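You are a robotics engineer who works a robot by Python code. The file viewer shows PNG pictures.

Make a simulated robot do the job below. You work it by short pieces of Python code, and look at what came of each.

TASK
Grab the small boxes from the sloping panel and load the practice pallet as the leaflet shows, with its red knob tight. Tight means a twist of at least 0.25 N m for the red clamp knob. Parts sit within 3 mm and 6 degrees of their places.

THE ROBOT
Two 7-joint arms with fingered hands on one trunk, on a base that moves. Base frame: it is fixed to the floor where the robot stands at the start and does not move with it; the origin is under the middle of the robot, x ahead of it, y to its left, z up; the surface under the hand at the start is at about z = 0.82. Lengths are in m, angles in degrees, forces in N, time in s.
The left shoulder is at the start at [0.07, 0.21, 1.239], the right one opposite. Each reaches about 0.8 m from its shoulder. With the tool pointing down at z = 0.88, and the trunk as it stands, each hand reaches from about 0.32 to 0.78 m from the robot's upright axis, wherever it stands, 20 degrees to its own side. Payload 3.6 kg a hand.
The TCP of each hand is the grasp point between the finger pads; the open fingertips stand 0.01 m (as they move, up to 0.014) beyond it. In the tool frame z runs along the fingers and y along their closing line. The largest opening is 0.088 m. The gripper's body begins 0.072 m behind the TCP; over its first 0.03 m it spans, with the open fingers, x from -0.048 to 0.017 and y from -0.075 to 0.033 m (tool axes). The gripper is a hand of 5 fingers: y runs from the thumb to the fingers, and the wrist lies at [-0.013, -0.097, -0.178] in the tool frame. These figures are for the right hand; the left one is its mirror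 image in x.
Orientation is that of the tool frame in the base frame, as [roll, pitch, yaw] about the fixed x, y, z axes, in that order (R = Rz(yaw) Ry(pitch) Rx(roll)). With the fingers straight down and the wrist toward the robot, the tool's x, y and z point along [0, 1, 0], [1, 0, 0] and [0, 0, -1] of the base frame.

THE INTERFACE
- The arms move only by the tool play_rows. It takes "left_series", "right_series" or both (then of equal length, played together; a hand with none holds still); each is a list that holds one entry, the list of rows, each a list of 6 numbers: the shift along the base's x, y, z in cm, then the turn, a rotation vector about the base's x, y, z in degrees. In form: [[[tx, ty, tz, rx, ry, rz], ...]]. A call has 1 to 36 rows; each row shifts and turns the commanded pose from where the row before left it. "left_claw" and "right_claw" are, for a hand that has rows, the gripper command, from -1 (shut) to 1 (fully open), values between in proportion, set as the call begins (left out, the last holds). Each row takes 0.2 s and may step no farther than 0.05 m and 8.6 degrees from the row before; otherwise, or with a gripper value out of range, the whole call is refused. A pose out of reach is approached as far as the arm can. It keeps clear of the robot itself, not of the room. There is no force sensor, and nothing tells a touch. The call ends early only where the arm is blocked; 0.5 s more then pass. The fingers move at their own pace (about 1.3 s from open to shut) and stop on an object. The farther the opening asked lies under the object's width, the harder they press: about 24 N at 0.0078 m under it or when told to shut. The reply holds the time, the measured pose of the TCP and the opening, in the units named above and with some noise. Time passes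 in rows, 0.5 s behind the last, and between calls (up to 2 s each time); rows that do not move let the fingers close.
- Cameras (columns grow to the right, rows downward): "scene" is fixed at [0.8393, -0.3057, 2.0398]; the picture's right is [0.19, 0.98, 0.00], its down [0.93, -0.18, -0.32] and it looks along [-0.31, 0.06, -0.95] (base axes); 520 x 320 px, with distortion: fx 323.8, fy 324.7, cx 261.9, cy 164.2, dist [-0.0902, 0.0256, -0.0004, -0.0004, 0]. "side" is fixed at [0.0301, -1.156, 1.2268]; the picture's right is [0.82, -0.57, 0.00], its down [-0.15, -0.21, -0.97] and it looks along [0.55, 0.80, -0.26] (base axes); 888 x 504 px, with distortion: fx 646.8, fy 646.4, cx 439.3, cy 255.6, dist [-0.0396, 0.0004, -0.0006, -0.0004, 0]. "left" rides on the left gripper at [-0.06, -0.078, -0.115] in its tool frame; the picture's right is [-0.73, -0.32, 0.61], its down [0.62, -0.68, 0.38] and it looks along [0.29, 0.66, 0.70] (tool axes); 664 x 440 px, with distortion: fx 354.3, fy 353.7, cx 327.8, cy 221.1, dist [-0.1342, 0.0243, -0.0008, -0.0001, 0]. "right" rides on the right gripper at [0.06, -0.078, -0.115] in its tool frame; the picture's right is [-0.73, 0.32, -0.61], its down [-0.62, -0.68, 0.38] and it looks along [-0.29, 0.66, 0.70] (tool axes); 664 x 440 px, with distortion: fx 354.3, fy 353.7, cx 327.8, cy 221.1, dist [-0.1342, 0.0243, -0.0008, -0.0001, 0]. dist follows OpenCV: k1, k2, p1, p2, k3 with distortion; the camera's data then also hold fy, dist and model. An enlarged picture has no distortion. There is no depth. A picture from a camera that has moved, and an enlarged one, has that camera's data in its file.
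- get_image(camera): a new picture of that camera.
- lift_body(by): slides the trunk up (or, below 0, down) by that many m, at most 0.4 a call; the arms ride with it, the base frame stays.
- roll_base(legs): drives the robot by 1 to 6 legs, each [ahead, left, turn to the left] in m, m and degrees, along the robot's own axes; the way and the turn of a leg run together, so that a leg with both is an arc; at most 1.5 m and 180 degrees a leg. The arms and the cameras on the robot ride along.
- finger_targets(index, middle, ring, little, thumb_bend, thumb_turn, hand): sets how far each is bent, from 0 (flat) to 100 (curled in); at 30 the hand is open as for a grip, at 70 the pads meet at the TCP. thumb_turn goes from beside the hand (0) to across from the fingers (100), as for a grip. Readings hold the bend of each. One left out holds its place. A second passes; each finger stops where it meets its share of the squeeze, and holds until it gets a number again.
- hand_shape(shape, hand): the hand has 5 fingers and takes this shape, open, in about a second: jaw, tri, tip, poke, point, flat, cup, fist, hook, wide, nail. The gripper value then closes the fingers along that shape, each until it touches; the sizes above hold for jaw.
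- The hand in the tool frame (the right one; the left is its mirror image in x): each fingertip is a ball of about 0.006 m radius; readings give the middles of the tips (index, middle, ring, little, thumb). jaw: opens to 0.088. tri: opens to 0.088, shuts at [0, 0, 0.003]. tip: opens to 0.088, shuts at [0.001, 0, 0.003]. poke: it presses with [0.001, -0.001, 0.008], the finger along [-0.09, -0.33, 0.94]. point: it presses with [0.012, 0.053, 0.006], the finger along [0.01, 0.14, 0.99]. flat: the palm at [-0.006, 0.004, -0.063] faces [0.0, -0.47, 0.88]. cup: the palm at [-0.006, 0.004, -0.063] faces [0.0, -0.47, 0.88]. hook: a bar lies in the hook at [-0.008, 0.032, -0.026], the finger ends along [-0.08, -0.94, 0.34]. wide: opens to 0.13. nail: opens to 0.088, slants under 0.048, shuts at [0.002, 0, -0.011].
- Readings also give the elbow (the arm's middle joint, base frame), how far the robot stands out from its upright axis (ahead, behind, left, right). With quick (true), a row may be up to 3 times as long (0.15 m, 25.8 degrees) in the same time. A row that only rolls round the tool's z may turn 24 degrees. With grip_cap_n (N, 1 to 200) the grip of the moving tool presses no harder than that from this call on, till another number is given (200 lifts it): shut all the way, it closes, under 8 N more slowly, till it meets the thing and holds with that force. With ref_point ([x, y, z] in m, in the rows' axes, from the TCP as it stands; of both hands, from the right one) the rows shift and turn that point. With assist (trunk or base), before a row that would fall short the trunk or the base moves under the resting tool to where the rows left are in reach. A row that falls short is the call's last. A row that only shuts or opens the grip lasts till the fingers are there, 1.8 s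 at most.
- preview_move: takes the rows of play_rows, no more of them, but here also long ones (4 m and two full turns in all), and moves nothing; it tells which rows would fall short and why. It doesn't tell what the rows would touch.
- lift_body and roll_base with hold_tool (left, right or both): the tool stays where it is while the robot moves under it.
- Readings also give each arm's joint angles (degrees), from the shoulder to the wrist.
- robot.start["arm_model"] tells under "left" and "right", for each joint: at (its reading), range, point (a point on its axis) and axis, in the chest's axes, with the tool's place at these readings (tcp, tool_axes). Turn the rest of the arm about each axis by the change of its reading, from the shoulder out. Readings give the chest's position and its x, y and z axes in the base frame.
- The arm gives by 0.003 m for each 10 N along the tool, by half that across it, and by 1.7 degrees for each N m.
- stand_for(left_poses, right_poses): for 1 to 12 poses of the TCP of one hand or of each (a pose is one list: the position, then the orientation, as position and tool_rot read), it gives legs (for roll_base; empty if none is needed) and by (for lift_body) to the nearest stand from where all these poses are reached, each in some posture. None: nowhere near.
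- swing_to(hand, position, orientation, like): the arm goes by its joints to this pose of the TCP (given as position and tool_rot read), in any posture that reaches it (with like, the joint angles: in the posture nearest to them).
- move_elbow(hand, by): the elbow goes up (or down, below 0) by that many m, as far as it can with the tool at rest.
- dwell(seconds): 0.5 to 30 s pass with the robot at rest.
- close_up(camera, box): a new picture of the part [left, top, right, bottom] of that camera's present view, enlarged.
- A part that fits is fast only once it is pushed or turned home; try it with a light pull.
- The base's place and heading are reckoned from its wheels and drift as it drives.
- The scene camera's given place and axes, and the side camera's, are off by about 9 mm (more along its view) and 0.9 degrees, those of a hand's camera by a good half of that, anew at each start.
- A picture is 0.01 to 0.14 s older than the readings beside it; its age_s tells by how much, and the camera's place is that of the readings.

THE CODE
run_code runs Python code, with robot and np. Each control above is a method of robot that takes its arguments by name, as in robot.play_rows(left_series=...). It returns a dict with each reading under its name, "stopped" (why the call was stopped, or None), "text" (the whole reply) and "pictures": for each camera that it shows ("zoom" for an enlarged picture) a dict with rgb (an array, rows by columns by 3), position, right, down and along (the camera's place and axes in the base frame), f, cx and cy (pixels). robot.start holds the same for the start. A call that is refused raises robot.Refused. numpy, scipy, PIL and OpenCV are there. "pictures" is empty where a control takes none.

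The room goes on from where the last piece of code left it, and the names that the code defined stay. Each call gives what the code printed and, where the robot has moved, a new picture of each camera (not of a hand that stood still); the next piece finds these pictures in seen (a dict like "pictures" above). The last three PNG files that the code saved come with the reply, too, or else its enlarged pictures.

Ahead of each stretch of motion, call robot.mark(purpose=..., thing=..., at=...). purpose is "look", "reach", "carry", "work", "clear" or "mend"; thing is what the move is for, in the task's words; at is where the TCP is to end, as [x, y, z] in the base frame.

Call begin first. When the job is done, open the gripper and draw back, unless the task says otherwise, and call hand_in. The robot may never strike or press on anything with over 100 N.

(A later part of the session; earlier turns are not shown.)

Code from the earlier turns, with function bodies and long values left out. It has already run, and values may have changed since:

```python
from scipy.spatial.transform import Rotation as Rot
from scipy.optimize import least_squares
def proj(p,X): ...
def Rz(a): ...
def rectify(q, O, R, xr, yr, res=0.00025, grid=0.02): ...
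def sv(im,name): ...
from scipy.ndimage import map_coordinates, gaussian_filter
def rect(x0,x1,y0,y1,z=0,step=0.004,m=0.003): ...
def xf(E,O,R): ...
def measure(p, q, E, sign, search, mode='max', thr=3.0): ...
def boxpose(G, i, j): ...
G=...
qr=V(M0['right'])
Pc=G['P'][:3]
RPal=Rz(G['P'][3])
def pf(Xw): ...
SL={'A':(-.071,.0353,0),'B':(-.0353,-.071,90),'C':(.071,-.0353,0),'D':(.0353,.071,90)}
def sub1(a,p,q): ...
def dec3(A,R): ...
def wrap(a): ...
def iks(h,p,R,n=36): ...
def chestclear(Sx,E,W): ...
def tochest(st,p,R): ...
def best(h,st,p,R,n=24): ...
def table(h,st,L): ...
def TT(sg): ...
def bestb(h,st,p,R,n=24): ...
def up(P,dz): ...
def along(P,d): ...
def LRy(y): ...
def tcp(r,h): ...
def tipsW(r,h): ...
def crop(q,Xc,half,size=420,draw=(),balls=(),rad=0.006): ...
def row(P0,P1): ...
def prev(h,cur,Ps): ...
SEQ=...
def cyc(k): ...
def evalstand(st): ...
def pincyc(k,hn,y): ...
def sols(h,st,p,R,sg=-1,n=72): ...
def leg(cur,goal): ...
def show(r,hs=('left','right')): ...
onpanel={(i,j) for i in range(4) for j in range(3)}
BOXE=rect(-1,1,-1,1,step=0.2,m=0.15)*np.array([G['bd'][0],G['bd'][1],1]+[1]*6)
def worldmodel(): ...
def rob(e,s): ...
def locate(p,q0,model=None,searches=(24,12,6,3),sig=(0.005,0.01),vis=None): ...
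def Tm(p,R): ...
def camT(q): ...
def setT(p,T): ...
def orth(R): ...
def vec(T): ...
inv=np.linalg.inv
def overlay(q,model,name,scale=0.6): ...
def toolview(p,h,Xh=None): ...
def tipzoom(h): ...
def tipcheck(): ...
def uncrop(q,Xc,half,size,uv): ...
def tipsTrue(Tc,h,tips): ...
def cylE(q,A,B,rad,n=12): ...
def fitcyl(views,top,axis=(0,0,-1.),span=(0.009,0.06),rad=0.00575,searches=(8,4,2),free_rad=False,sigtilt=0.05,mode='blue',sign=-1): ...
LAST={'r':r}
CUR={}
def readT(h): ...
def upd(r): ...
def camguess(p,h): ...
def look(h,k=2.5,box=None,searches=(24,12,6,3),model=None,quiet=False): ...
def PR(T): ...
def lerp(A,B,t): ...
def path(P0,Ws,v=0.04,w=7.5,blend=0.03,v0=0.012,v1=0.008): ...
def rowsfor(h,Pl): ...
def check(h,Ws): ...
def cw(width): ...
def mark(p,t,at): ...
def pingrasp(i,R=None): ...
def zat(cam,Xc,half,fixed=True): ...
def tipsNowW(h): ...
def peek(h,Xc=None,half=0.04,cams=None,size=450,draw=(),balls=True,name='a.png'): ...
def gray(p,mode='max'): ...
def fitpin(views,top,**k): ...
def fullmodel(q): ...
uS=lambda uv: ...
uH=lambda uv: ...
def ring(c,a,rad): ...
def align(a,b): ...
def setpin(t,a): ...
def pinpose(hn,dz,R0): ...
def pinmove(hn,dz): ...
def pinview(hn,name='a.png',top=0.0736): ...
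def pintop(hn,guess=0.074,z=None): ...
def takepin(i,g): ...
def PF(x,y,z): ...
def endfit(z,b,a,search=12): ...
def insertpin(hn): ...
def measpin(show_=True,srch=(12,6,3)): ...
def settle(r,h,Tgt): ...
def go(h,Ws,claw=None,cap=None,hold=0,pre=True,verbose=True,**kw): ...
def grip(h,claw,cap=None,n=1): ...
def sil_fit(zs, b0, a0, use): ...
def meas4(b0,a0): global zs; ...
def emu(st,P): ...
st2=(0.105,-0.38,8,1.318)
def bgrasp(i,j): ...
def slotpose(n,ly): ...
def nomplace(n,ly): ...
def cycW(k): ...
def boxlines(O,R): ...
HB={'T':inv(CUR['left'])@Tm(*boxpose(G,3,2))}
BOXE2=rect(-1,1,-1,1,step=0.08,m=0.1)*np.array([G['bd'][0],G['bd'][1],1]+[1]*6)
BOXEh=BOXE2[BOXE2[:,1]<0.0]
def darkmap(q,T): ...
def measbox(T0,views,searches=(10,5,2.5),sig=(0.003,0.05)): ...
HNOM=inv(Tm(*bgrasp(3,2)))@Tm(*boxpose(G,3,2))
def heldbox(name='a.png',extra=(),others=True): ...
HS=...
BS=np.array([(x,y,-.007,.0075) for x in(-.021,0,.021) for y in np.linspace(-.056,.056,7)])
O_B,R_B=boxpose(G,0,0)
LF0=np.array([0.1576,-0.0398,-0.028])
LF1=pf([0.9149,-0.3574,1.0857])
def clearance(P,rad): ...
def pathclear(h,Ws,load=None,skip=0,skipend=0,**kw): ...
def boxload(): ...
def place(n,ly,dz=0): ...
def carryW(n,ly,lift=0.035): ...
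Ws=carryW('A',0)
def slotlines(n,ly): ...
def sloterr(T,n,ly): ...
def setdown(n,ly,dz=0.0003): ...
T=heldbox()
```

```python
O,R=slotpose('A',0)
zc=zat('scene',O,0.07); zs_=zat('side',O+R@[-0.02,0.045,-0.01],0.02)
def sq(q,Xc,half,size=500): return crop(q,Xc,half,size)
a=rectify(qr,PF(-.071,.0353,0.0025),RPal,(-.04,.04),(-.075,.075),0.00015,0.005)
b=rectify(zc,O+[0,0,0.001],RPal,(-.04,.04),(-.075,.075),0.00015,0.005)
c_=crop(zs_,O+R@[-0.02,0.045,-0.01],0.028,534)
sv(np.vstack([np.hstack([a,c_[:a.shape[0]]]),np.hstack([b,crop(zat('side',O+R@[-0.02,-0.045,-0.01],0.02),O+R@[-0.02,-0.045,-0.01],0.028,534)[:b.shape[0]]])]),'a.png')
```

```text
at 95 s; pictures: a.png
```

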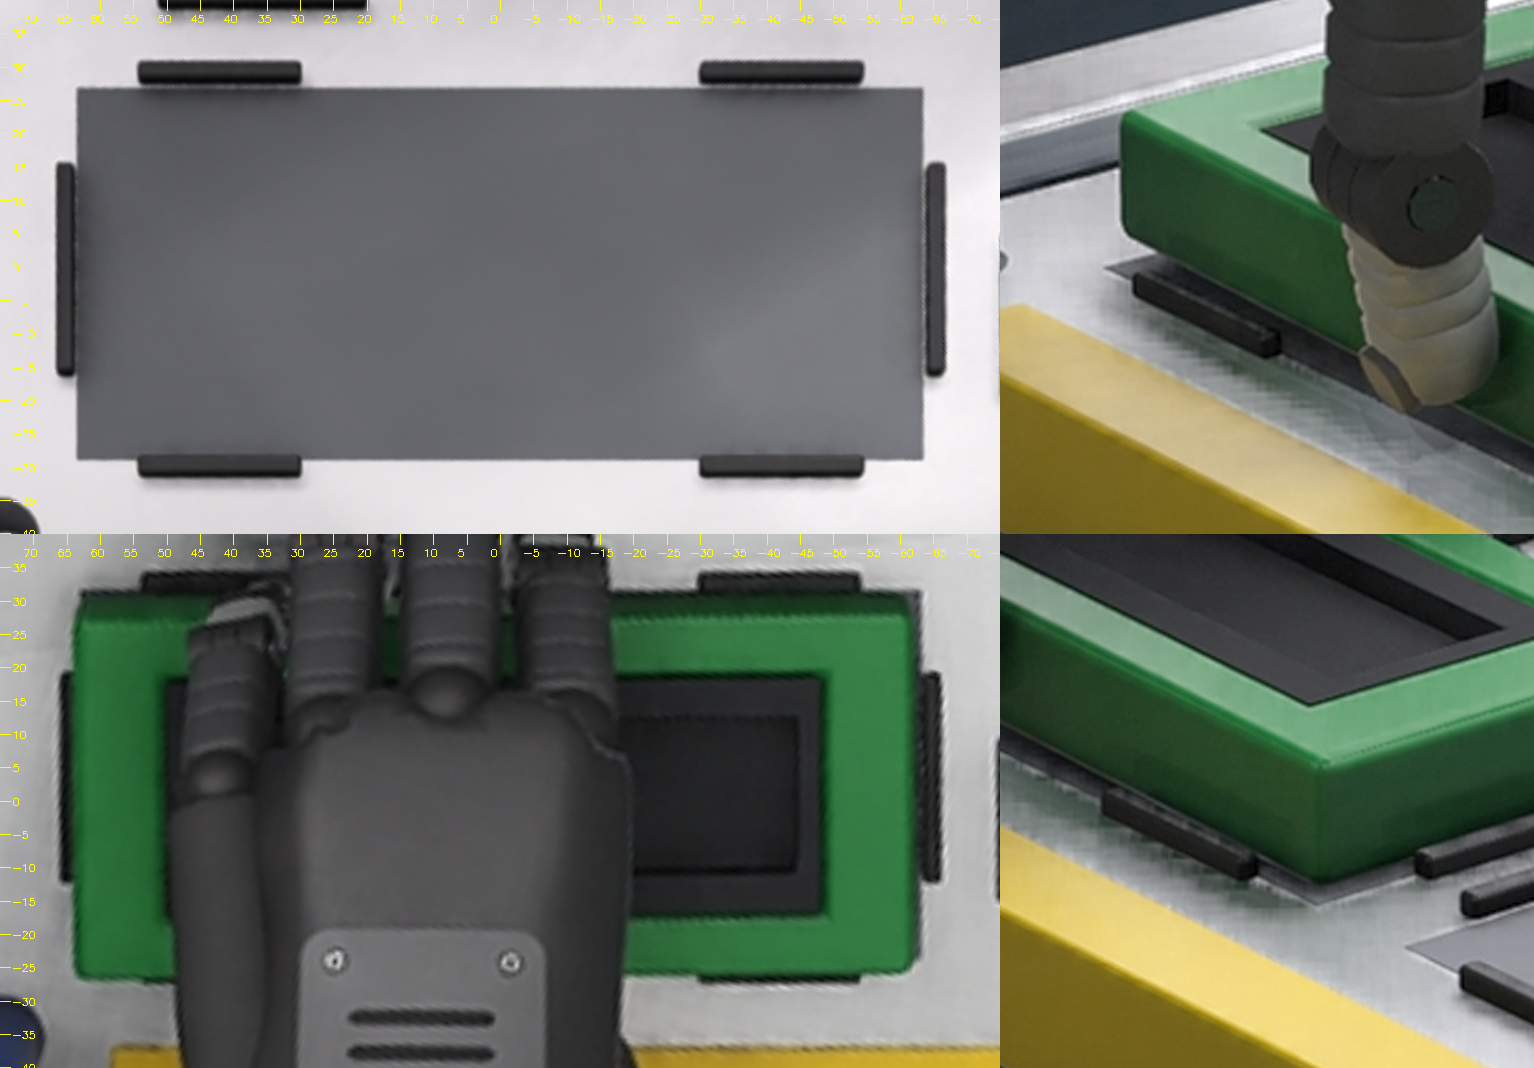

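```python
c=PR(CUR['left']); d=RPal@np.array([-0.0008,-0.0009,0])
r=go('left',[(c[0]+d,c[1]),(c[0]+d-[0,0,0.0025],c[1])],v=0.0015,v0=0.0015,v1=0.0015,blend=0.0002)
q=look('left',searches=(8,4,3)); T=heldbox(); sloterr(T,'A',0)
```

```text
go left 3 rows t 95.5 stop None err mm [-1.3 -0.   1.9] [ 0.1  0.  -0. ] w 0.0498 q [70, 15, -123, 101, 20, -70, 114]
look left (95, 96) shift [ 0.32 -0.18  0.73  0.03 -0.01  0.02] sd [0.08 0.07 0.05]
in hand vs nominal: handcam [-2.6  0.6  0.2 -0.2  0.5  0.9] [(47, 49)] all [-2.3  0.6  0.1 -0.7  0.9  0.5] [(43, 49), (38, 53), (39, 70)]
box vs slot (across, along, up | rx ry rz) [ 0.52 -0.17  0.55 -0.09  0.74  0.08]
at 95 s; pictures: scene, side, a.png
```

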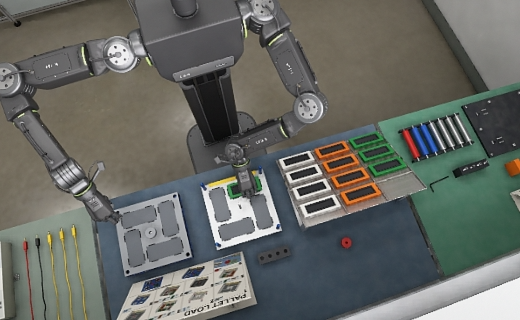

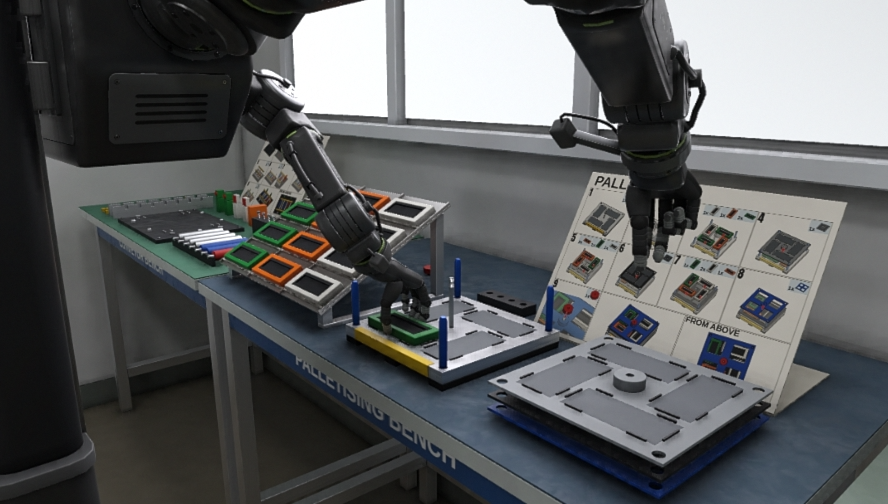

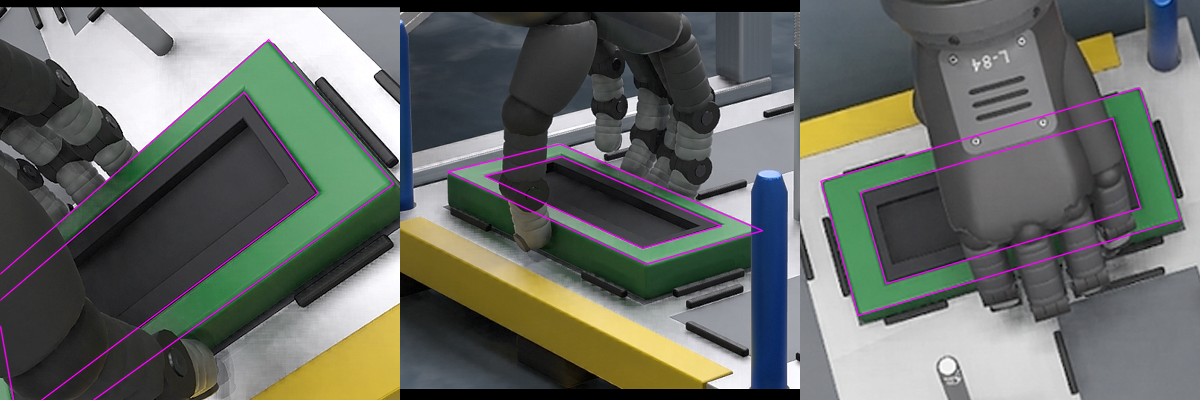

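```python
BH0=0.014
def slotpose(n,ly):
    x,y,a=SL[n]; y=-y if ly==1 else y
    o=LAY.get(ly); 
    if o is None: return PF(x,y,BH0+0.018*ly),RPal@Rz(-a)
    return o[0]+o[1]@[x,y,BH0],o[1]@Rz(-a)
LAY={}
EOFF={'left':np.array([-0.73,1.62,6.44])/1000,'right':np.zeros(3)}
ED={'left':[],'right':[]}
def feat(P): 
    y=P[1][:,1]; return np.r_[P[0]/0.3,y*0.9]
ED['left']+=[(feat(along(bgrasp(3,2),0.03)),np.array([0.6,-2.2,2.9])/1000),(feat(nomplace('A',0)),np.array([-2.15,1.38,4.64])/1000)]
def epred(h,P):
    if len(ED[h])<1: return EOFF[h]
    F=np.array([f for f,_ in ED[h]]); Y=np.array([e for _,e in ED[h]]); k=lambda A,B:np.exp(-0.5*((A[:,None]-B[None])**2).sum(2)/1.3**2)
    return Y.mean(0)+(k(feat(P)[None],F)@np.linalg.solve(k(F,F)+0.03*np.eye(len(F)),Y-Y.mean(0)))[0]
def lookE(h,store=False,**k):
    p0=CUR[h][:3,3].copy(); q=look(h,**k); EOFF[h]=EOFF[h]+CUR[h][:3,3]-p0
    if store: ED[h].append((feat(PR(CUR[h])),EOFF[h].copy()))
    return q
def far(h,Ws,nfix=2,**kw):
    sh=epred(h,Ws[-1])-EOFF[h]; W2=[(P[0]-sh*(i>=len(Ws)-nfix),P[1]) for i,P in enumerate(Ws)]
    r=go(h,W2,**kw); CUR[h][:3,3]+=sh; EOFF[h]=EOFF[h]+sh; return r
placed={}
_wm=worldmodel
def fullmodel(q):
    return _wm()+[(xf(BOXE,*PR(T)),1,'max') for T in placed.values()]
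def verify(n,ly):
    T0=Tm(*slotpose(n,ly)); zs=[zat('side',T0[:3,3],0.07),zat('scene',T0[:3,3],0.07)]
    T,info=measbox(T0,zs,searches=(6,3,2.5)); print('placed',n,ly,info,end=' '); sloterr(T,n,ly); placed[n]=T
    return [crop(z,T[:3,3],0.08,330) for z in zs]
def leaveW(k):
    c=PR(CUR['left']); g=bgrasp(*SEQ[k][0]); return [(np.r_[c[0][:2],0.965],c[1]),along(g,0.075),along(g,0.028)]
def release_and_next(k,Ws=None,blend=(0.025,0.03)):
    (i,j),n,ly=SEQ[k-1]; col=['white','orange','green']
    c=PR(CUR['left']); mark('clear',col[j]+' box',c[0]+[0,0,0.1]); grip('left',cw(0.066))
    g=bgrasp(*SEQ[k][0]); Ws=Ws or leaveW(k); mark('reach',col[SEQ[k][0][1]]+' box',g[0])
    cl=pathclear('left',Ws,blend=blend); print(cl); assert min(cl.values())>=5
    far('left',Ws,blend=blend,v=0.045)
    ims=verify(n,ly)
    q=lookE('left',store=True,searches=(20,10,5,3)); print('pre-grasp offset',g[1].T@(CUR['left'][:3,3]-g[0])*1000)
    sv(np.hstack(ims),'a.png')
print(check('left',leaveW(1)+cycW(1)[1:]+cycW(2)[:2]))
release_and_next(1)
```

```text
every row is in reach
grip left t 96.9 w 0.0662 tips [[-5.1, 38.3, 3.1], [9.0, 39.1, 2.9], [23.0, 38.2, 0.6], [35.8, 40.1, -11.2], [0.1, -40.0, 2.2]]
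{'panel': 18, 'stud': 25, 'pins': 38, 'leaf': 199}
go left 13 rows t 100.0 stop None err mm [ 1.   2.4 -1.1] [-0.2  0.5  0. ] w 0.0659 q [88, 52, -123, 107, -5, -49, 112]
placed A 0 [(99, 100), (75, 100)] box vs slot (across, along, up | rx ry rz) [ 0.54 -0.1   0.22 -0.15 -0.09  0.26]
look left (62, 62) shift [ 0.99  1.13 -0.03 -0.39  0.48 -0.05] sd [0.09 0.1  0.06]
pre-grasp offset [  1.0402   0.9446 -27.4622]
at 100 s; pictures: scene, left, side, a.png
```

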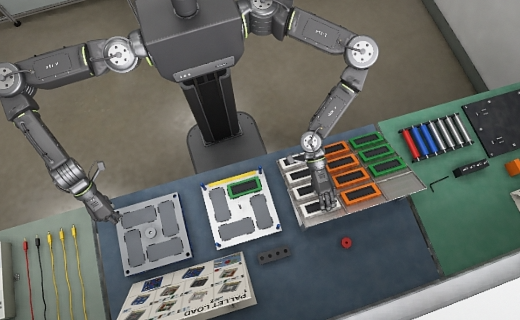

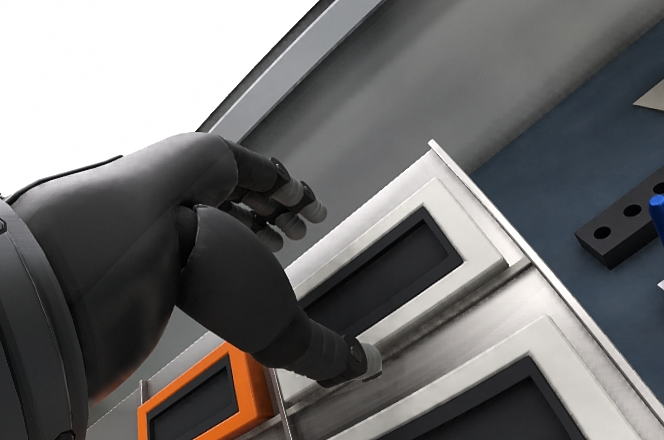

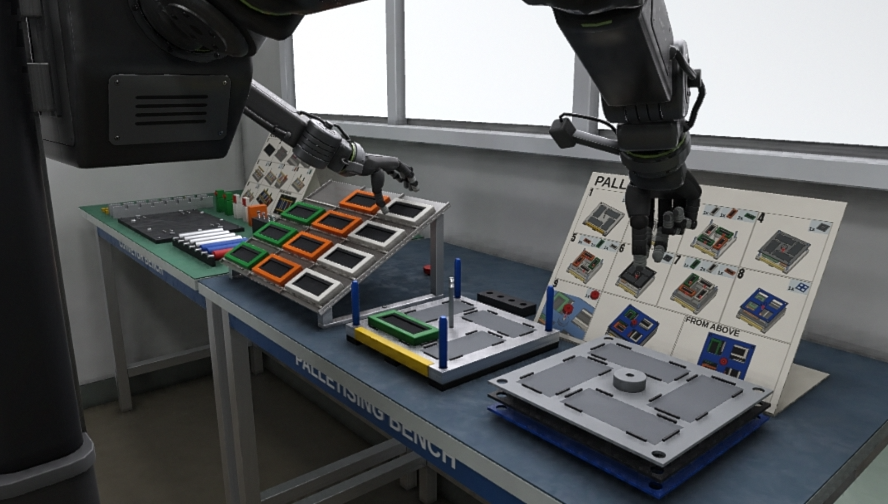

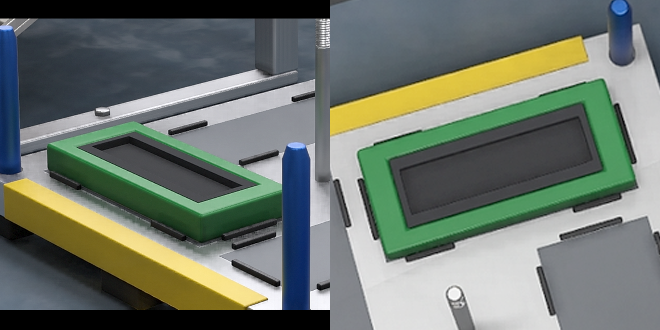

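```python
BH0=0.0142
COL=['white','orange','green']
HEXP=HNOM@Tm(np.array([-0.0015,0,0]),np.eye(3))
def pick(k):
    (i,j),n,ly=SEQ[k]; g=bgrasp(i,j)
    go('left',[along(g,0.016),g],v=0.012,v0=0.008,v1=0.005)
    grip('left',cw(0.048)); onpanel.discard((i,j)); HB['T']=HEXP.copy()
def carryW(n,ly,lift=0.055,top=0.978):
    c=PR(CUR['left']); s=place(n,ly,0.007); return [along(c,lift),(np.r_[s[0][:2],top],s[1]),s]
def carry(k,Ws=None,blend=(0.025,0.025),minc=6):
    (i,j),n,ly=SEQ[k]; Ws=Ws or carryW(n,ly); mark('carry',COL[j]+' box',place(n,ly)[0])
    cl=pathclear('left',Ws,boxload(),skip=3,blend=blend); print(cl); assert min(cl.values())>=minc
    far('left',Ws,blend=blend,v=0.045,v0=0.008)
    q=lookE('left',store=True,searches=(20,10,5,3)); T=heldbox(); return sloterr(T,n,ly)
pick(1)
Ws=carryW('D',0); print(pathclear('left',Ws,boxload(),skip=3,blend=(0.025,0.025)))
```

```text
go left 4 rows t 101.3 stop None err mm [-0.9 -0.7 -1.7] [0.  0.1 0.1] w 0.0659 q [84, 49, -121, 101, -9, -48, 114]
grip left t 102.7 w 0.0491 tips [[-4.4, 32.3, 2.7], [8.9, 31.7, 3.8], [22.6, 31.8, 0.0], [36.2, 27.0, -10.0], [-0.9, -31.1, 3.3]]
{'panel': 4, 'stud': 27, 'pins': 14, 'leaf': 111}
at 103 s; pictures: scene, left, side
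```

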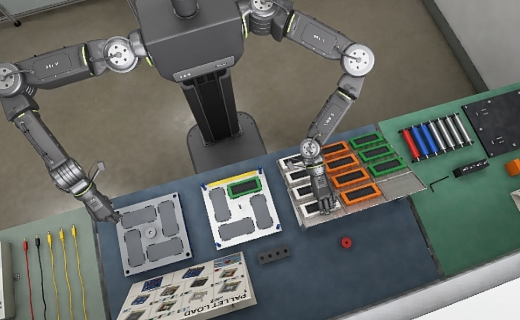

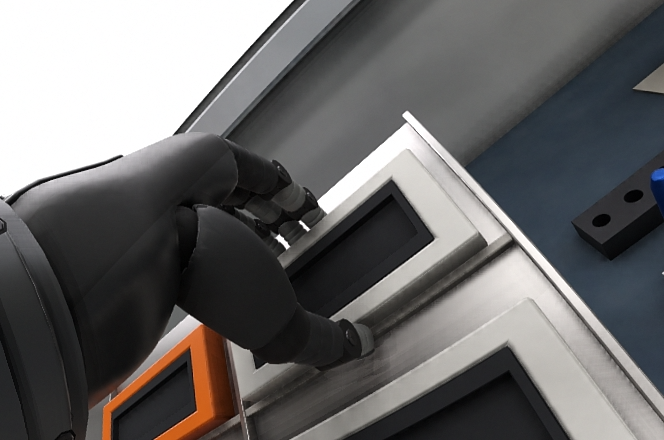

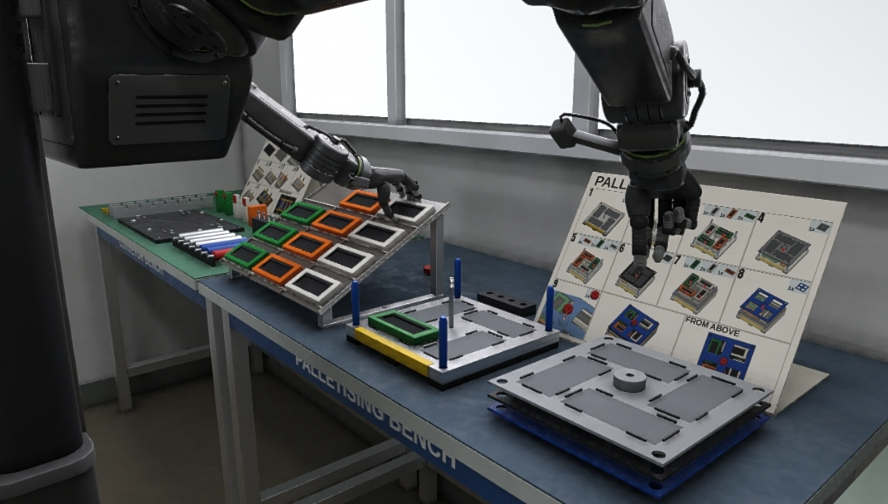

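```python
def prof(h,Ws,load=None,key='panel',**kw):
    Pl=path(PR(CUR[h]),Ws,**dict(kw,v=0.03,w=5.6)); Hs=HS*([1,1,1,1] if h=='left' else [-1,1,1,1])
    if load is not None: Hs=np.vstack([Hs,load])
    o=[]
    for P in Pl:
        W=Hs[:,:3]@P[1].T+P[0]; d=[clearance(W[[i]],Hs[[i],3])[key] for i in range(len(W))]; o.append((int(min(d)*1000),int(np.argmin(d))))
    return o
print(prof('left',Ws,boxload(),blend=(0.025,0.025)))
def carryW(n,ly,lift=0.055,top=0.978):
    c=PR(CUR['left']); s=place(n,ly,0.007); a=along(c,lift); b=(np.r_[s[0][:2],top],s[1])
    ya,yb=pf(a[0])[1],pf(b[0])[1]; t=min(0.85,(ya-0.13)/(ya-yb)); m=lerp(a,b,t); m[0][2]=max(m[0][2],a[0][2]-0.012)
    return [a,m,b,s]
Ws=carryW('D',0); print(prof('left',Ws,boxload(),blend=(0.025,0.05,0.025))); print(check('left',Ws))
sv(np.zeros((8,8,3),np.uint8),'a.png')
```

```text
[(5, 34), (27, 0), (43, 0), (41, 43), (36, 43), (32, 43), (28, 43), (23, 43), (19, 43), (15, 43), (10, 43), (8, 36), (6, 29), (5, 29), (15, 29), (29, 29), (45, 29), (57, 0), (65, 0), (65, 1), (52, 4), (35, 4), (26, 4), (22, 4)]
[(5, 34), (27, 0), (46, 0), (45, 43), (44, 43), (42, 43), (40, 43), (39, 43), (37, 43), (35, 43), (34, 43), (34, 43), (33, 36), (29, 29), (29, 29), (35, 29), (46, 29), (60, 0), (66, 0), (65, 1), (52, 4), (36, 4), (26, 4), (22, 4)]
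every row is in reach
at 103 s; pictures: scene, side, a.png
```

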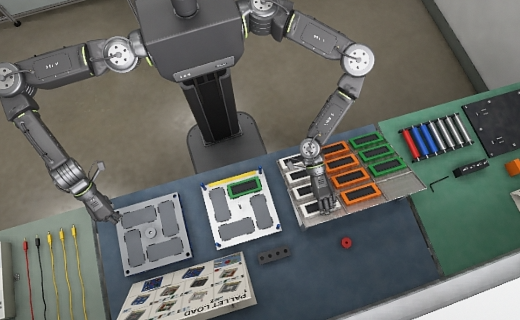

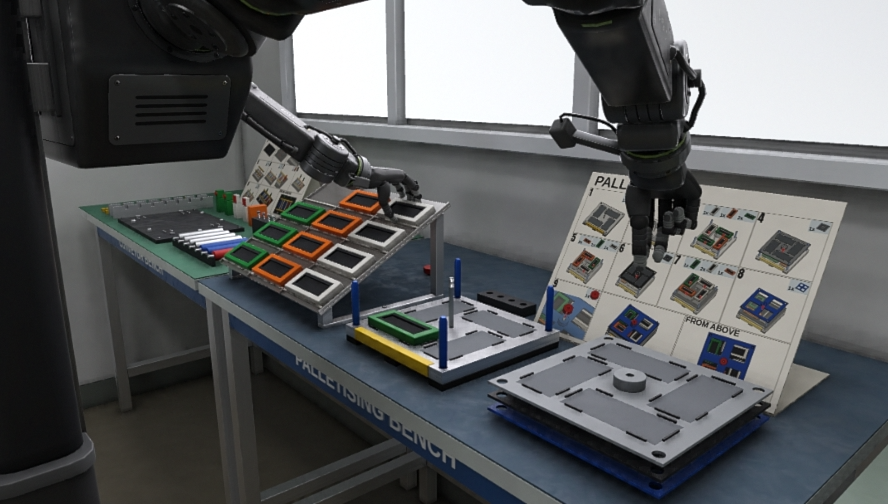

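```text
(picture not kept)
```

```python
BL=(0.025,0.05,0.025)
d=carry(1,blend=BL); print(LAST['r']['left_elbow'])
```

```text
{'panel': 22, 'stud': 27, 'pins': 14, 'leaf': 111}
go left 21 rows t 107.6 stop None err mm [-0.4 -2.7 -0.5] [-0.4 -0.2 -0.1] w 0.0495 q [78, 14, -129, 56, -21, 36, 86]
look left (145, 182) shift [-0.61 -1.04 -0.17 -0.27 -0.38 -0.12] sd [0.07 0.07 0.05]
in hand vs nominal: handcam [-0.4  0.7  0.1 -0.   1.1  1.4] [(49, 49)] all [-0.   0.7 -0.1 -0.6 -0.9  1.1] [(37, 49), (63, 67), (52, 75)]
box vs slot (across, along, up | rx ry rz) [ 2.45  0.02  6.77 -0.21 -1.18  1.02]
[0.4304, -0.0715, 1.2368]
at 108 s; pictures: scene, left, side, a.png
```

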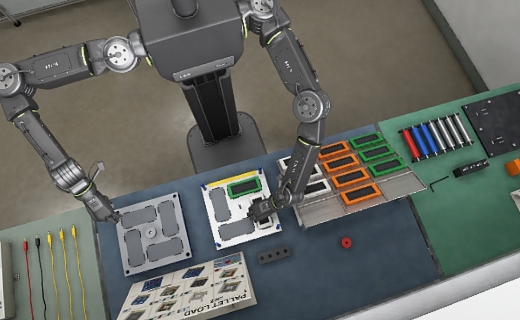

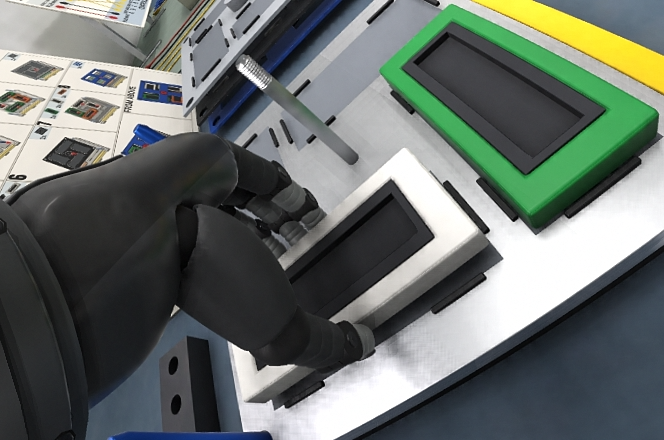

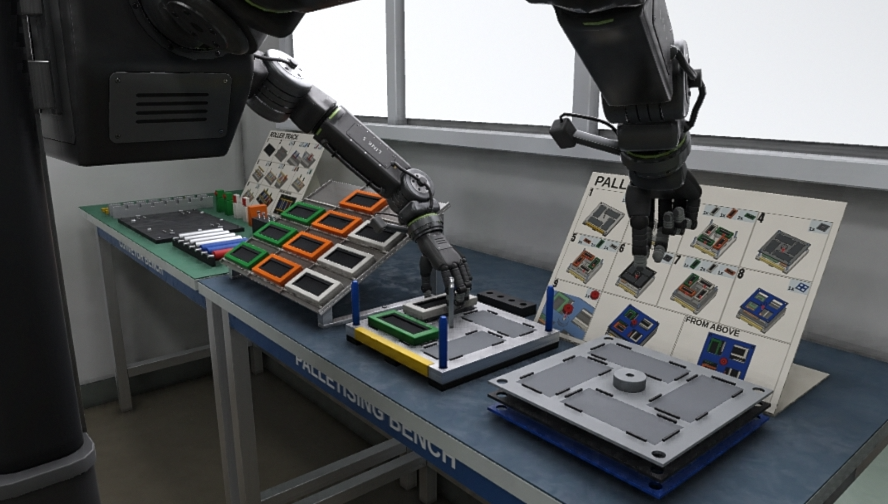

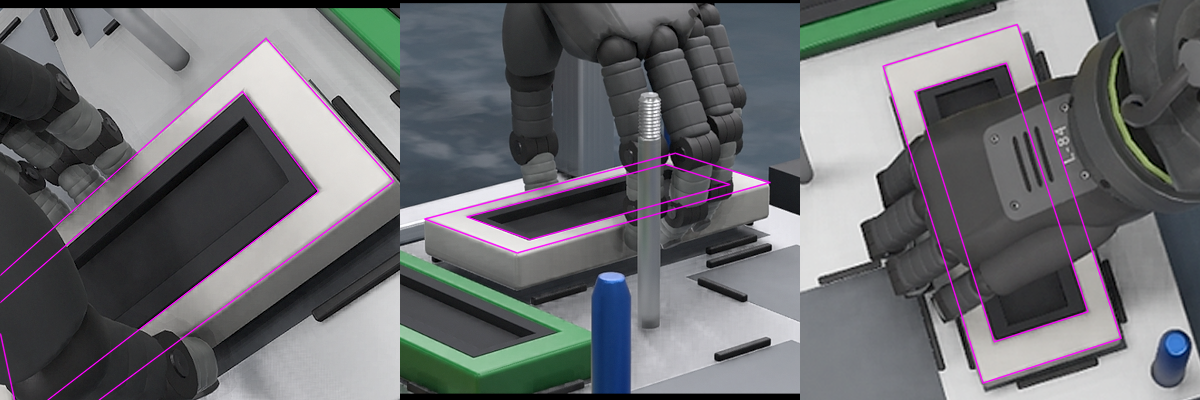

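```python
def aim(n,ly,dz,ky=0.5):
    Ts=Tm(*slotpose(n,ly)); d=vec(inv(Ts)@CUR['left']@HB['T'])
    Tb=Ts@Tm([0,0,dz],Rot.from_rotvec([0,d[4]*(1-ky),0],degrees=True).as_matrix())
    return PR(Tb@inv(HB['T']))
def remeasure(n,ly):
    lookE('left',searches=(8,4,3),quiet=True); return sloterr(heldbox(),n,ly)
def lower(k,d):
    _,n,ly=SEQ[k]
    for it in range(2):
        if max(abs(d[0]),abs(d[1]))+abs(d[5])*0.9>(1.6 if it==0 else 1.8):
            go('left',[aim(n,ly,0.0038 if it==0 else 0.0034)],v=0.003,v0=0.003,v1=0.002,w=1); d=remeasure(n,ly)
    h=min(d[2]/1000-0.0003,0.0045)
    go('left',[aim(n,ly,h,0),aim(n,ly,-0.001,0)],v=0.003,v0=0.002,v1=0.002,blend=0.0005,w=1)
    d=remeasure(n,ly); ok=d[2]<0.8 and abs(d[3])<0.7 and max(abs(d[0]),abs(d[1]))<1.4
    print('SEATED' if ok else 'NOT SEATED'); return d,ok
d,ok=lower(1,d)
```

```text
go left 2 rows t 108.5 stop None err mm [ 0.5  1.2 -0.3] [ 0.1  0.2 -0.2] w 0.0501 q [77, 13, -129, 54, -21, 37, 85]
in hand vs nominal: handcam [ 0.1  0.9 -0.8 -0.   0.4  1.5] [(49, 49)] all [-0.3  0.7 -0.1 -0.5 -0.5  1.3] [(37, 49), (60, 62), (36, 70)]
box vs slot (across, along, up | rx ry rz) [-0.69  0.28  2.82 -0.03 -0.16  0.09]
go left 3 rows t 109.5 stop None err mm [-0.7 -0.8 -1.3] [-0.1 -0.1  0.3] w 0.0502 q [76, 13, -129, 53, -21, 38, 85]
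in hand vs nominal: handcam [-0.   0.9 -0.4 -0.1  0.3  1.2] [(49, 49)] all [-0.3  0.8  0.2 -0.7 -0.7  0.9] [(37, 49), (58, 63), (35, 72)]
box vs slot (across, along, up | rx ry rz) [-0.43  0.31  0.02 -0.2  -0.42 -0.34]
SEATED
at 110 s; pictures: scene, left, side, a.png
```

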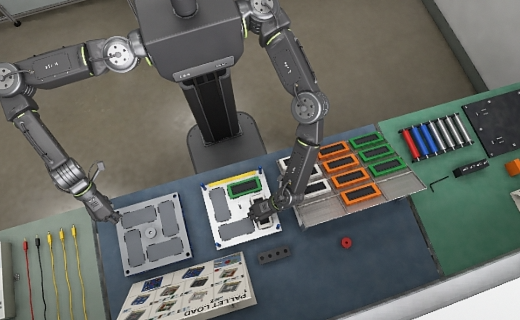

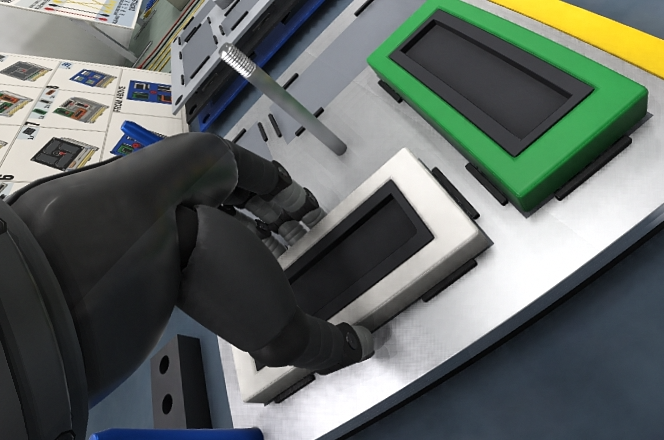

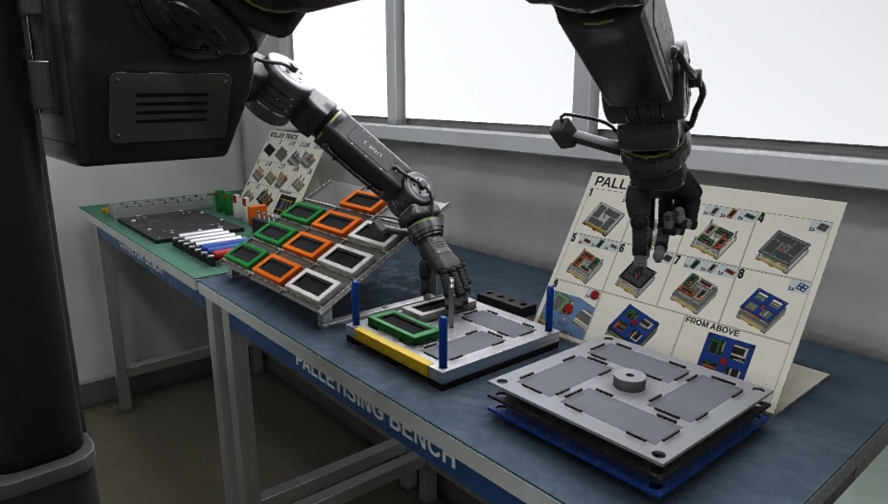

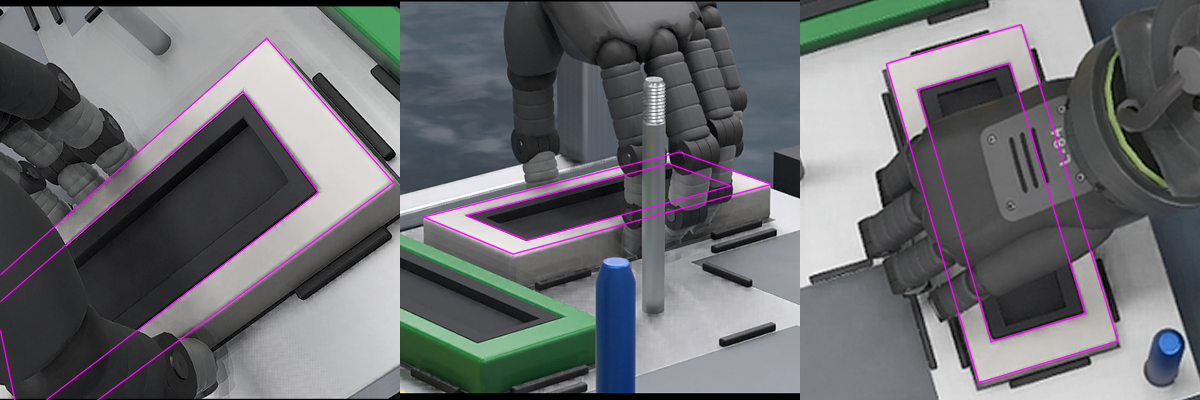

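```python
def midW(a,b):
    ya,yb=pf(a[0])[1],pf(b[0])[1]; t=min(0.85,(ya-0.13)/(ya-yb)); m=lerp(a,b,t); m[0][2]=max(m[0][2],min(a[0][2]-0.012,1.03)); return m
def leaveW(k):
    c=PR(CUR['left']); g=bgrasp(*SEQ[k][0]); b=(np.r_[c[0][:2],0.965],c[1]); a=along(g,0.07); return [b,midW(a,b),a,along(g,0.028)]
def nomcarry(k):
    (i,j),n,ly=SEQ[k]; g=bgrasp(i,j); s=nomplace(n,ly); a=along(g,0.055); b=(np.r_[s[0][:2],0.978],s[1]); return [g,a,midW(a,b),b,s,up(s,0.09)]
def nextcheck(k): return check('left',leaveW(k)+nomcarry(k))
print(nextcheck(2)); print(pathclear('left',leaveW(2),blend=(0.025,0.05,0.03)))
sv(np.zeros((8,8,3),np.uint8),'a.png')
for nm,P in(('g',bgrasp(2,2)),('C',nomplace('C',0))):
    for sg in(1,-1):
        so=sols('left',st2,*P,sg=sg,n=24); print(nm,sg,[(int(s[0]),np.round(s[1]).astype(int).tolist()) for s in so[:3]])
```

```text
every row is in reach
{'panel': 17, 'stud': 27, 'pins': 36, 'leaf': 125}
g 1 [(70, [20, 69, -43, 74, -9, 4, 83]), (69, [44, 74, -78, 74, 70, 10, 15]), (37, [8, 36, 17, 74, -109, 38, 134])]
g -1 [(60, [5, 53, -5, 74, 90, -20, -40]), (57, [9, 62, -21, 74, 106, -11, -44]), (51, [5, 44, 7, 74, 80, -29, -42])]
C 1 [(16, [69, -6, -117, 53, -139, 49, -90]), (16, [63, -4, -104, 53, -148, 53, -97]), (13, [74, -10, -129, 53, -130, 44, -83])]
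C -1 [(20, [56, -3, -91, 53, 23, -57, 76]), (19, [49, -4, -77, 53, 14, -59, 68]), (19, [63, -4, -104, 53, 32, -53, 83])]
at 110 s; pictures: scene, side, a.png
```

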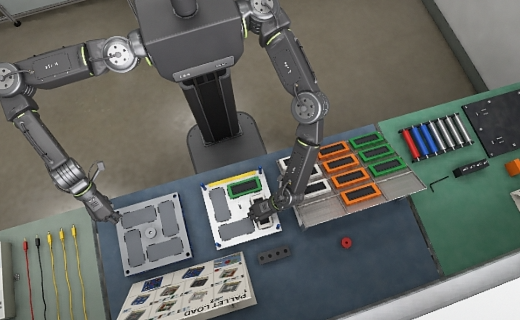

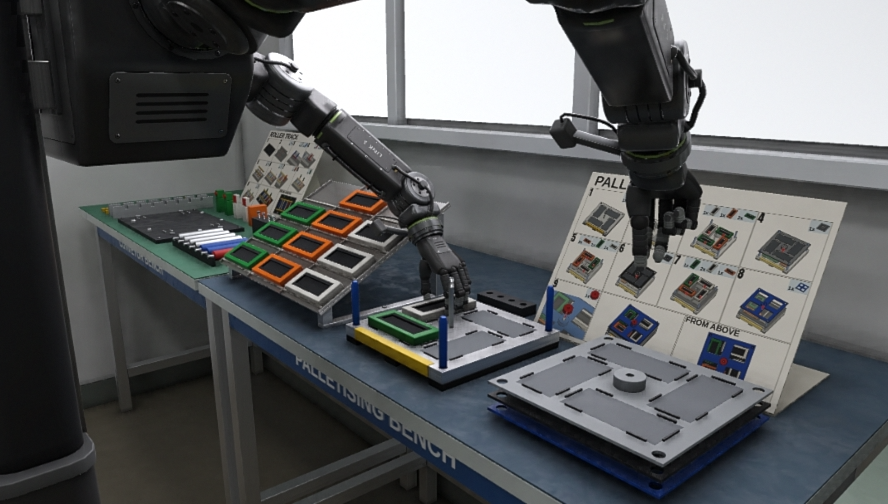

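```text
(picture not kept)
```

```python
def fetch(k):
    t=nextcheck(k); assert 'every row' in t,t
    release_and_next(k,blend=(0.025,0.05,0.03))
    import shutil; shutil.copy('a.png','b.png')
    t=check('left',nomcarry(k)); assert 'every row' in t,t
    pick(k); return carry(k,blend=BL)
d=fetch(2)
```

```text
grip left t 110.8 w 0.0648 tips [[-4.6, 38.8, 2.9], [10.0, 38.6, 4.0], [23.3, 39.1, 0.2], [35.9, 37.4, -10.7], [0.0, -39.7, 1.4]]
{'panel': 17, 'stud': 27, 'pins': 36, 'leaf': 125}
go left 20 rows t 116.0 stop None err mm [ 0.3 -1.  -0.6] [ 0.1 -0.2 -0.1] w 0.0652 q [20, 77, -48, 79, 41, 5, 39]
placed D 0 [(90, 95), (50, 100)] box vs slot (across, along, up | rx ry rz) [-1.03  0.06 -0.13 -0.18 -1.05 -0.08]
look left (63, 89) shift [ 2.96 -1.28 -0.84 -0.12 -0.   -0.14] sd [0.13 0.11 0.09]
pre-grasp offset [ -1.5404   2.1039 -25.9287]
go left 4 rows t 117.3 stop None err mm [-0.1  1.3  0.8] [-0.1 -0.  -0.1] w 0.0652 q [26, 73, -55, 73, 37, 8, 42]
grip left t 118.7 w 0.0497 tips [[-5.2, 33.1, 4.2], [9.4, 32.7, 4.5], [22.4, 31.5, 1.1], [36.2, 27.8, -9.9], [-0.7, -30.5, 2.5]]
{'panel': 6, 'stud': 22, 'pins': 14, 'leaf': 58}
go left 22 rows t 123.8 stop None err mm [ 1.1 -1.2  1.6] [-0.1  0.  -0.2] w 0.0502 q [49, -2, -76, 57, 13, -60, 67]
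look left (39, 47) shift [ 2.64 -2.57 -1.6   0.1  -0.05  0.  ] sd [0.3  0.17 0.07]
in hand vs nominal: handcam [-1.3 -0.2 -0.4  0.8  0.7  1.4] [(48, 49)] all [-0.3 -0.3 -1.5  0.1 -0.1  0.7] [(47, 49), (65, 80), (26, 66)]
box vs slot (across, along, up | rx ry rz) [ 3.64 -3.14  3.91  0.17 -0.2   0.72]
at 124 s; pictures: scene, left, side, b.png, a.png
```

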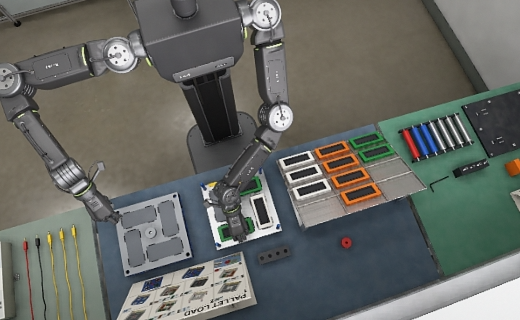

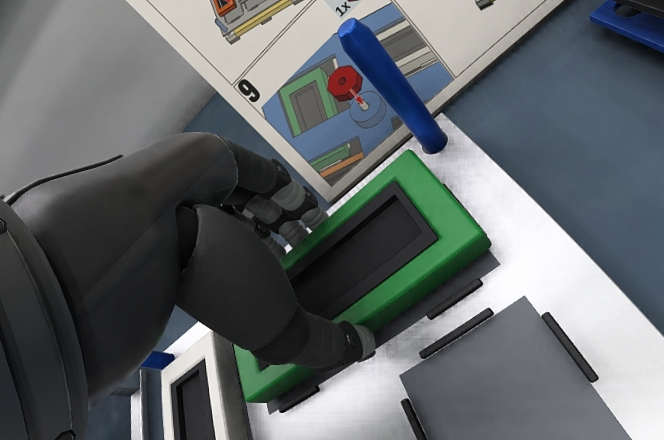

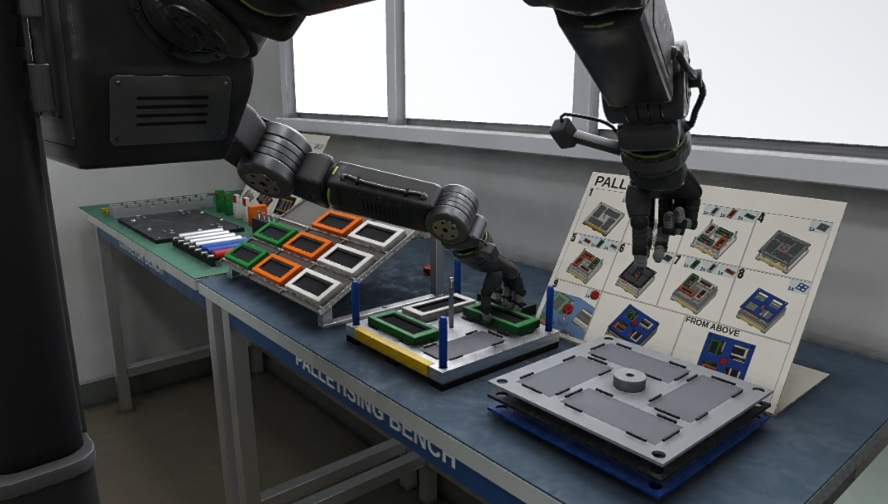

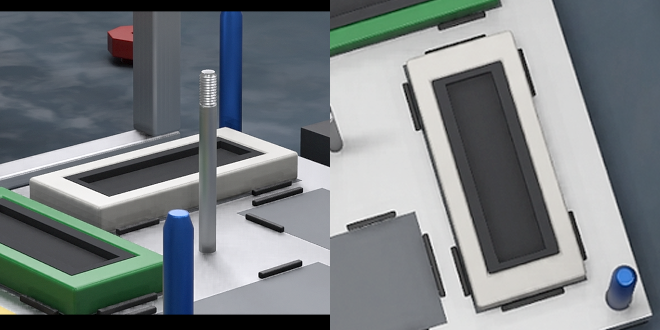

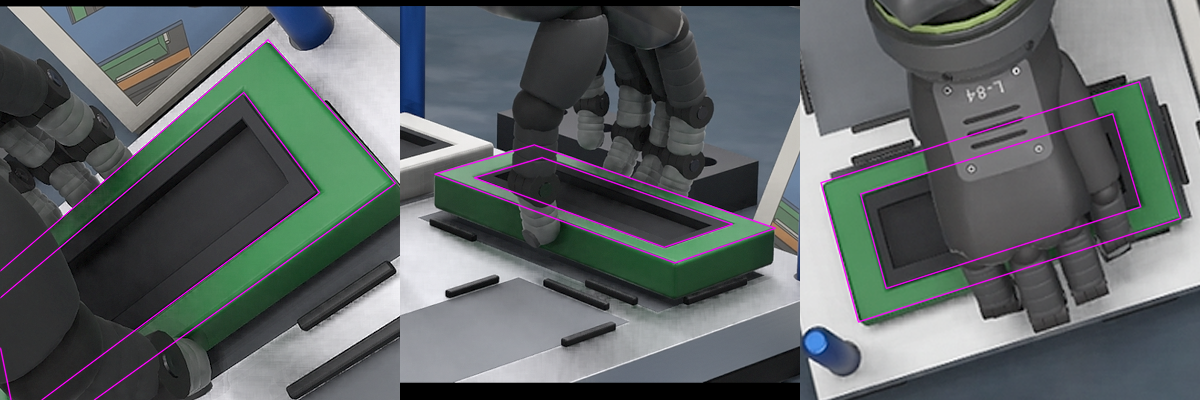

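```python
d,ok=lower(2,d)
```

```text
go left 2 rows t 125.7 stop None err mm [-0.7  1.7  1.7] [ 0.3 -0.1  0.3] w 0.0502 q [48, 0, -76, 59, 13, -61, 67]
in hand vs nominal: handcam [-0.4 -0.2 -1.6  0.8 -0.1  1.3] [(48, 49)] all [-0.  -0.3 -1.9  0.2 -0.   0.7] [(48, 49), (65, 80), (5, 65)]
box vs slot (across, along, up | rx ry rz) [ 0.28  1.22  4.59  0.28 -0.28  0.19]
go left 3 rows t 126.8 stop None err mm [-0.1  0.4  0.2] [ 0.1  0.2 -0.4] w 0.0502 q [48, -1, -76, 58, 13, -60, 66]
in hand vs nominal: handcam [ 0.1  0.  -1.5  0.5 -0.3  1.2] [(48, 49)] all [-0.3 -0.3 -0.7 -0.3  0.2  0.5] [(47, 49), (64, 78), (19, 67)]
box vs slot (across, along, up | rx ry rz) [-0.8   0.24  0.13 -0.37  0.22 -0.41]
SEATED
at 127 s; pictures: scene, left, side, a.png
```

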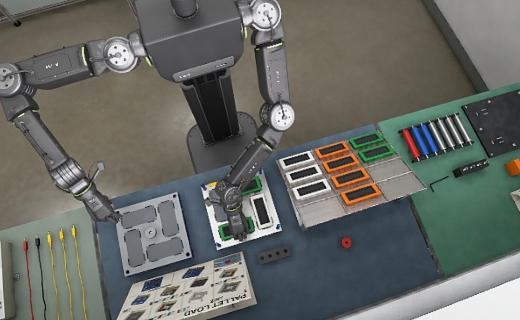

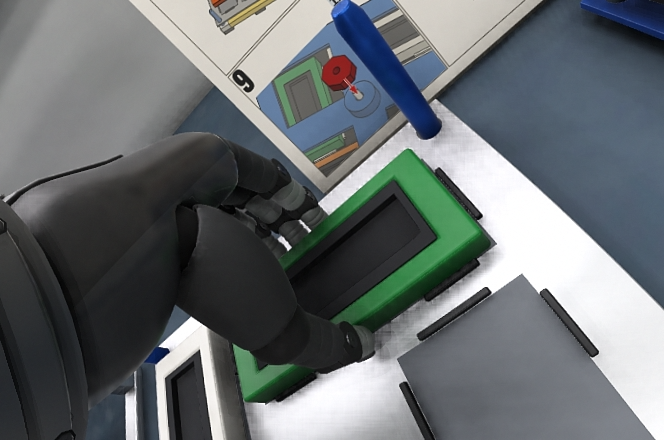

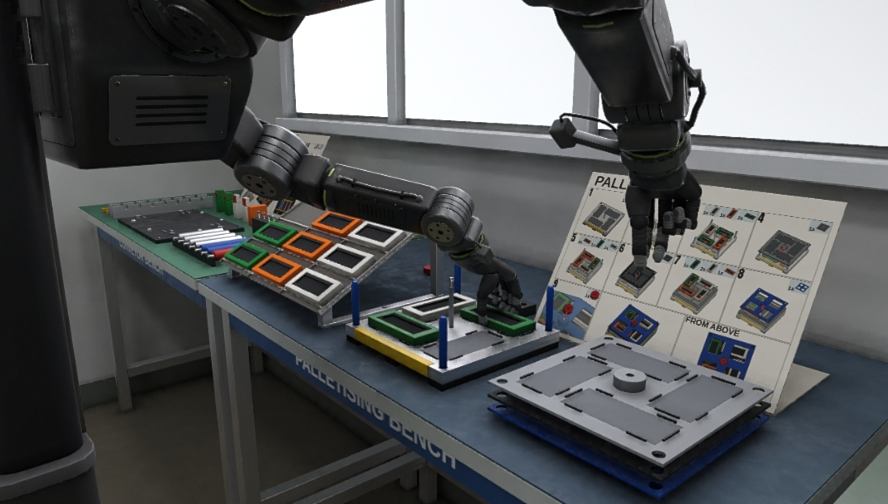

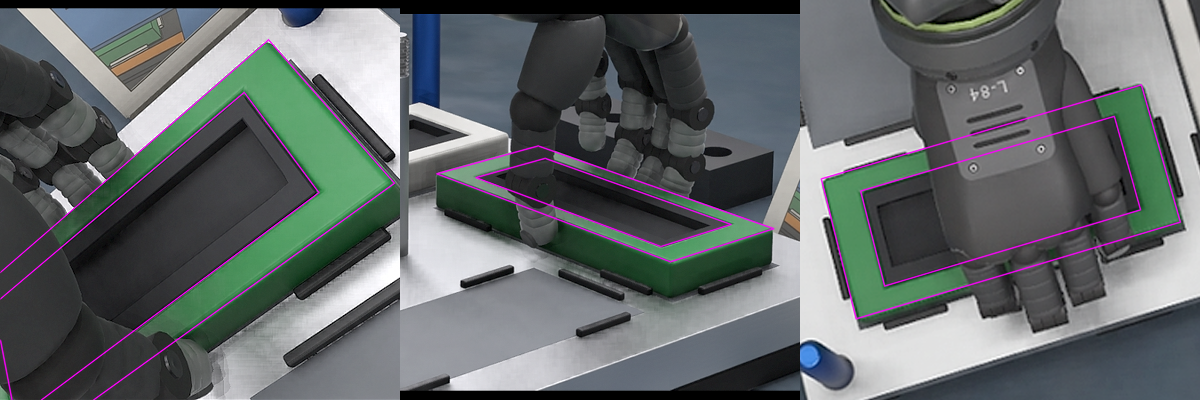

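```python
def carryW(n,ly,lift=0.055,top=0.978):
    c=PR(CUR['left']); s=place(n,ly,0.008); a=along(c,lift); b=(np.r_[s[0][:2],top],s[1]); return [a,midW(a,b),b,s]
def carry(k,Ws=None,blend=BL,minc=6):
    (i,j),n,ly=SEQ[k]; Ws=Ws or carryW(n,ly); mark('carry',COL[j]+' box',place(n,ly)[0])
    cl=pathclear('left',Ws,boxload(),skip=4,blend=blend); print(cl); assert min(cl.values())>=minc
    far('left',Ws,blend=blend,v=0.045,v0=0.008)
    q=lookE('left',store=True,searches=(20,10,5,3)); T=heldbox(); return sloterr(T,n,ly)
def midW(a,b):
    ya,yb=pf(a[0])[1],pf(b[0])[1]; t=min(0.85,(ya-0.13)/(ya-yb)); m=lerp(a,b,t); m[0][2]=max(m[0][2],min(a[0][2]-0.005,1.045)); return m
d=fetch(3)
```

```text
grip left t 128.1 w 0.0666 tips [[-4.5, 39.1, 3.5], [9.3, 39.6, 3.8], [22.3, 39.1, 0.3], [35.8, 38.8, -11.7], [-0.3, -40.6, 3.3]]
{'panel': 18, 'stud': 22, 'pins': 54, 'leaf': 62}
go left 17 rows t 132.0 stop None err mm [-0.2 -1.1 -0.1] [-0.2  0.2 -0.1] w 0.0663 q [43, 68, -63, 95, 8, -23, 71]
placed C 0 [(100, 100), (83, 100)] box vs slot (across, along, up | rx ry rz) [-0.6   0.29  0.06 -0.1   0.05  0.04]
look left (38, 48) shift [ 2.51 -2.56  0.6  -0.37  0.44 -0.41] sd [0.15 0.24 0.08]
pre-grasp offset [ -2.7805   2.2884 -27.4601]
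go left 4 rows t 133.1 stop None err mm [ 1.6  0.8 -1.4] [-0.  -0.2  0.2] w 0.0663 q [42, 64, -64, 90, 2, -21, 76]
grip left t 134.7 w 0.0494 tips [[-5.2, 31.3, 3.2], [9.4, 30.4, 3.2], [23.2, 30.8, -0.3], [36.8, 26.0, -9.7], [0.6, -31.7, 2.8]]
{'panel': 47, 'stud': 22, 'pins': 14, 'leaf': 136}
go left 21 rows t 139.6 stop None err mm [-3.4  0.9  0.7] [-1.  0.  0.] w 0.0504 q [62, 9, -100, 67, 96, -36, -46]
look left (127, 142) shift [ 1.57  0.84 -0.51 -0.53 -0.26  0.2 ] sd [0.09 0.04 0.05]
in hand vs nominal: handcam [-1.4 -0.4 -0.2  1.7  0.2  0.6] [(49, 49)] all [-1.5 -0.5  0.3  1.  -1.5  0.2] [(37, 49), (44, 46), (44, 64)]
box vs slot (across, along, up | rx ry rz) [-0.76  1.17  7.79  1.25 -2.04  0.41]
at 140 s; pictures: scene, left, side, b.png, a.png
```

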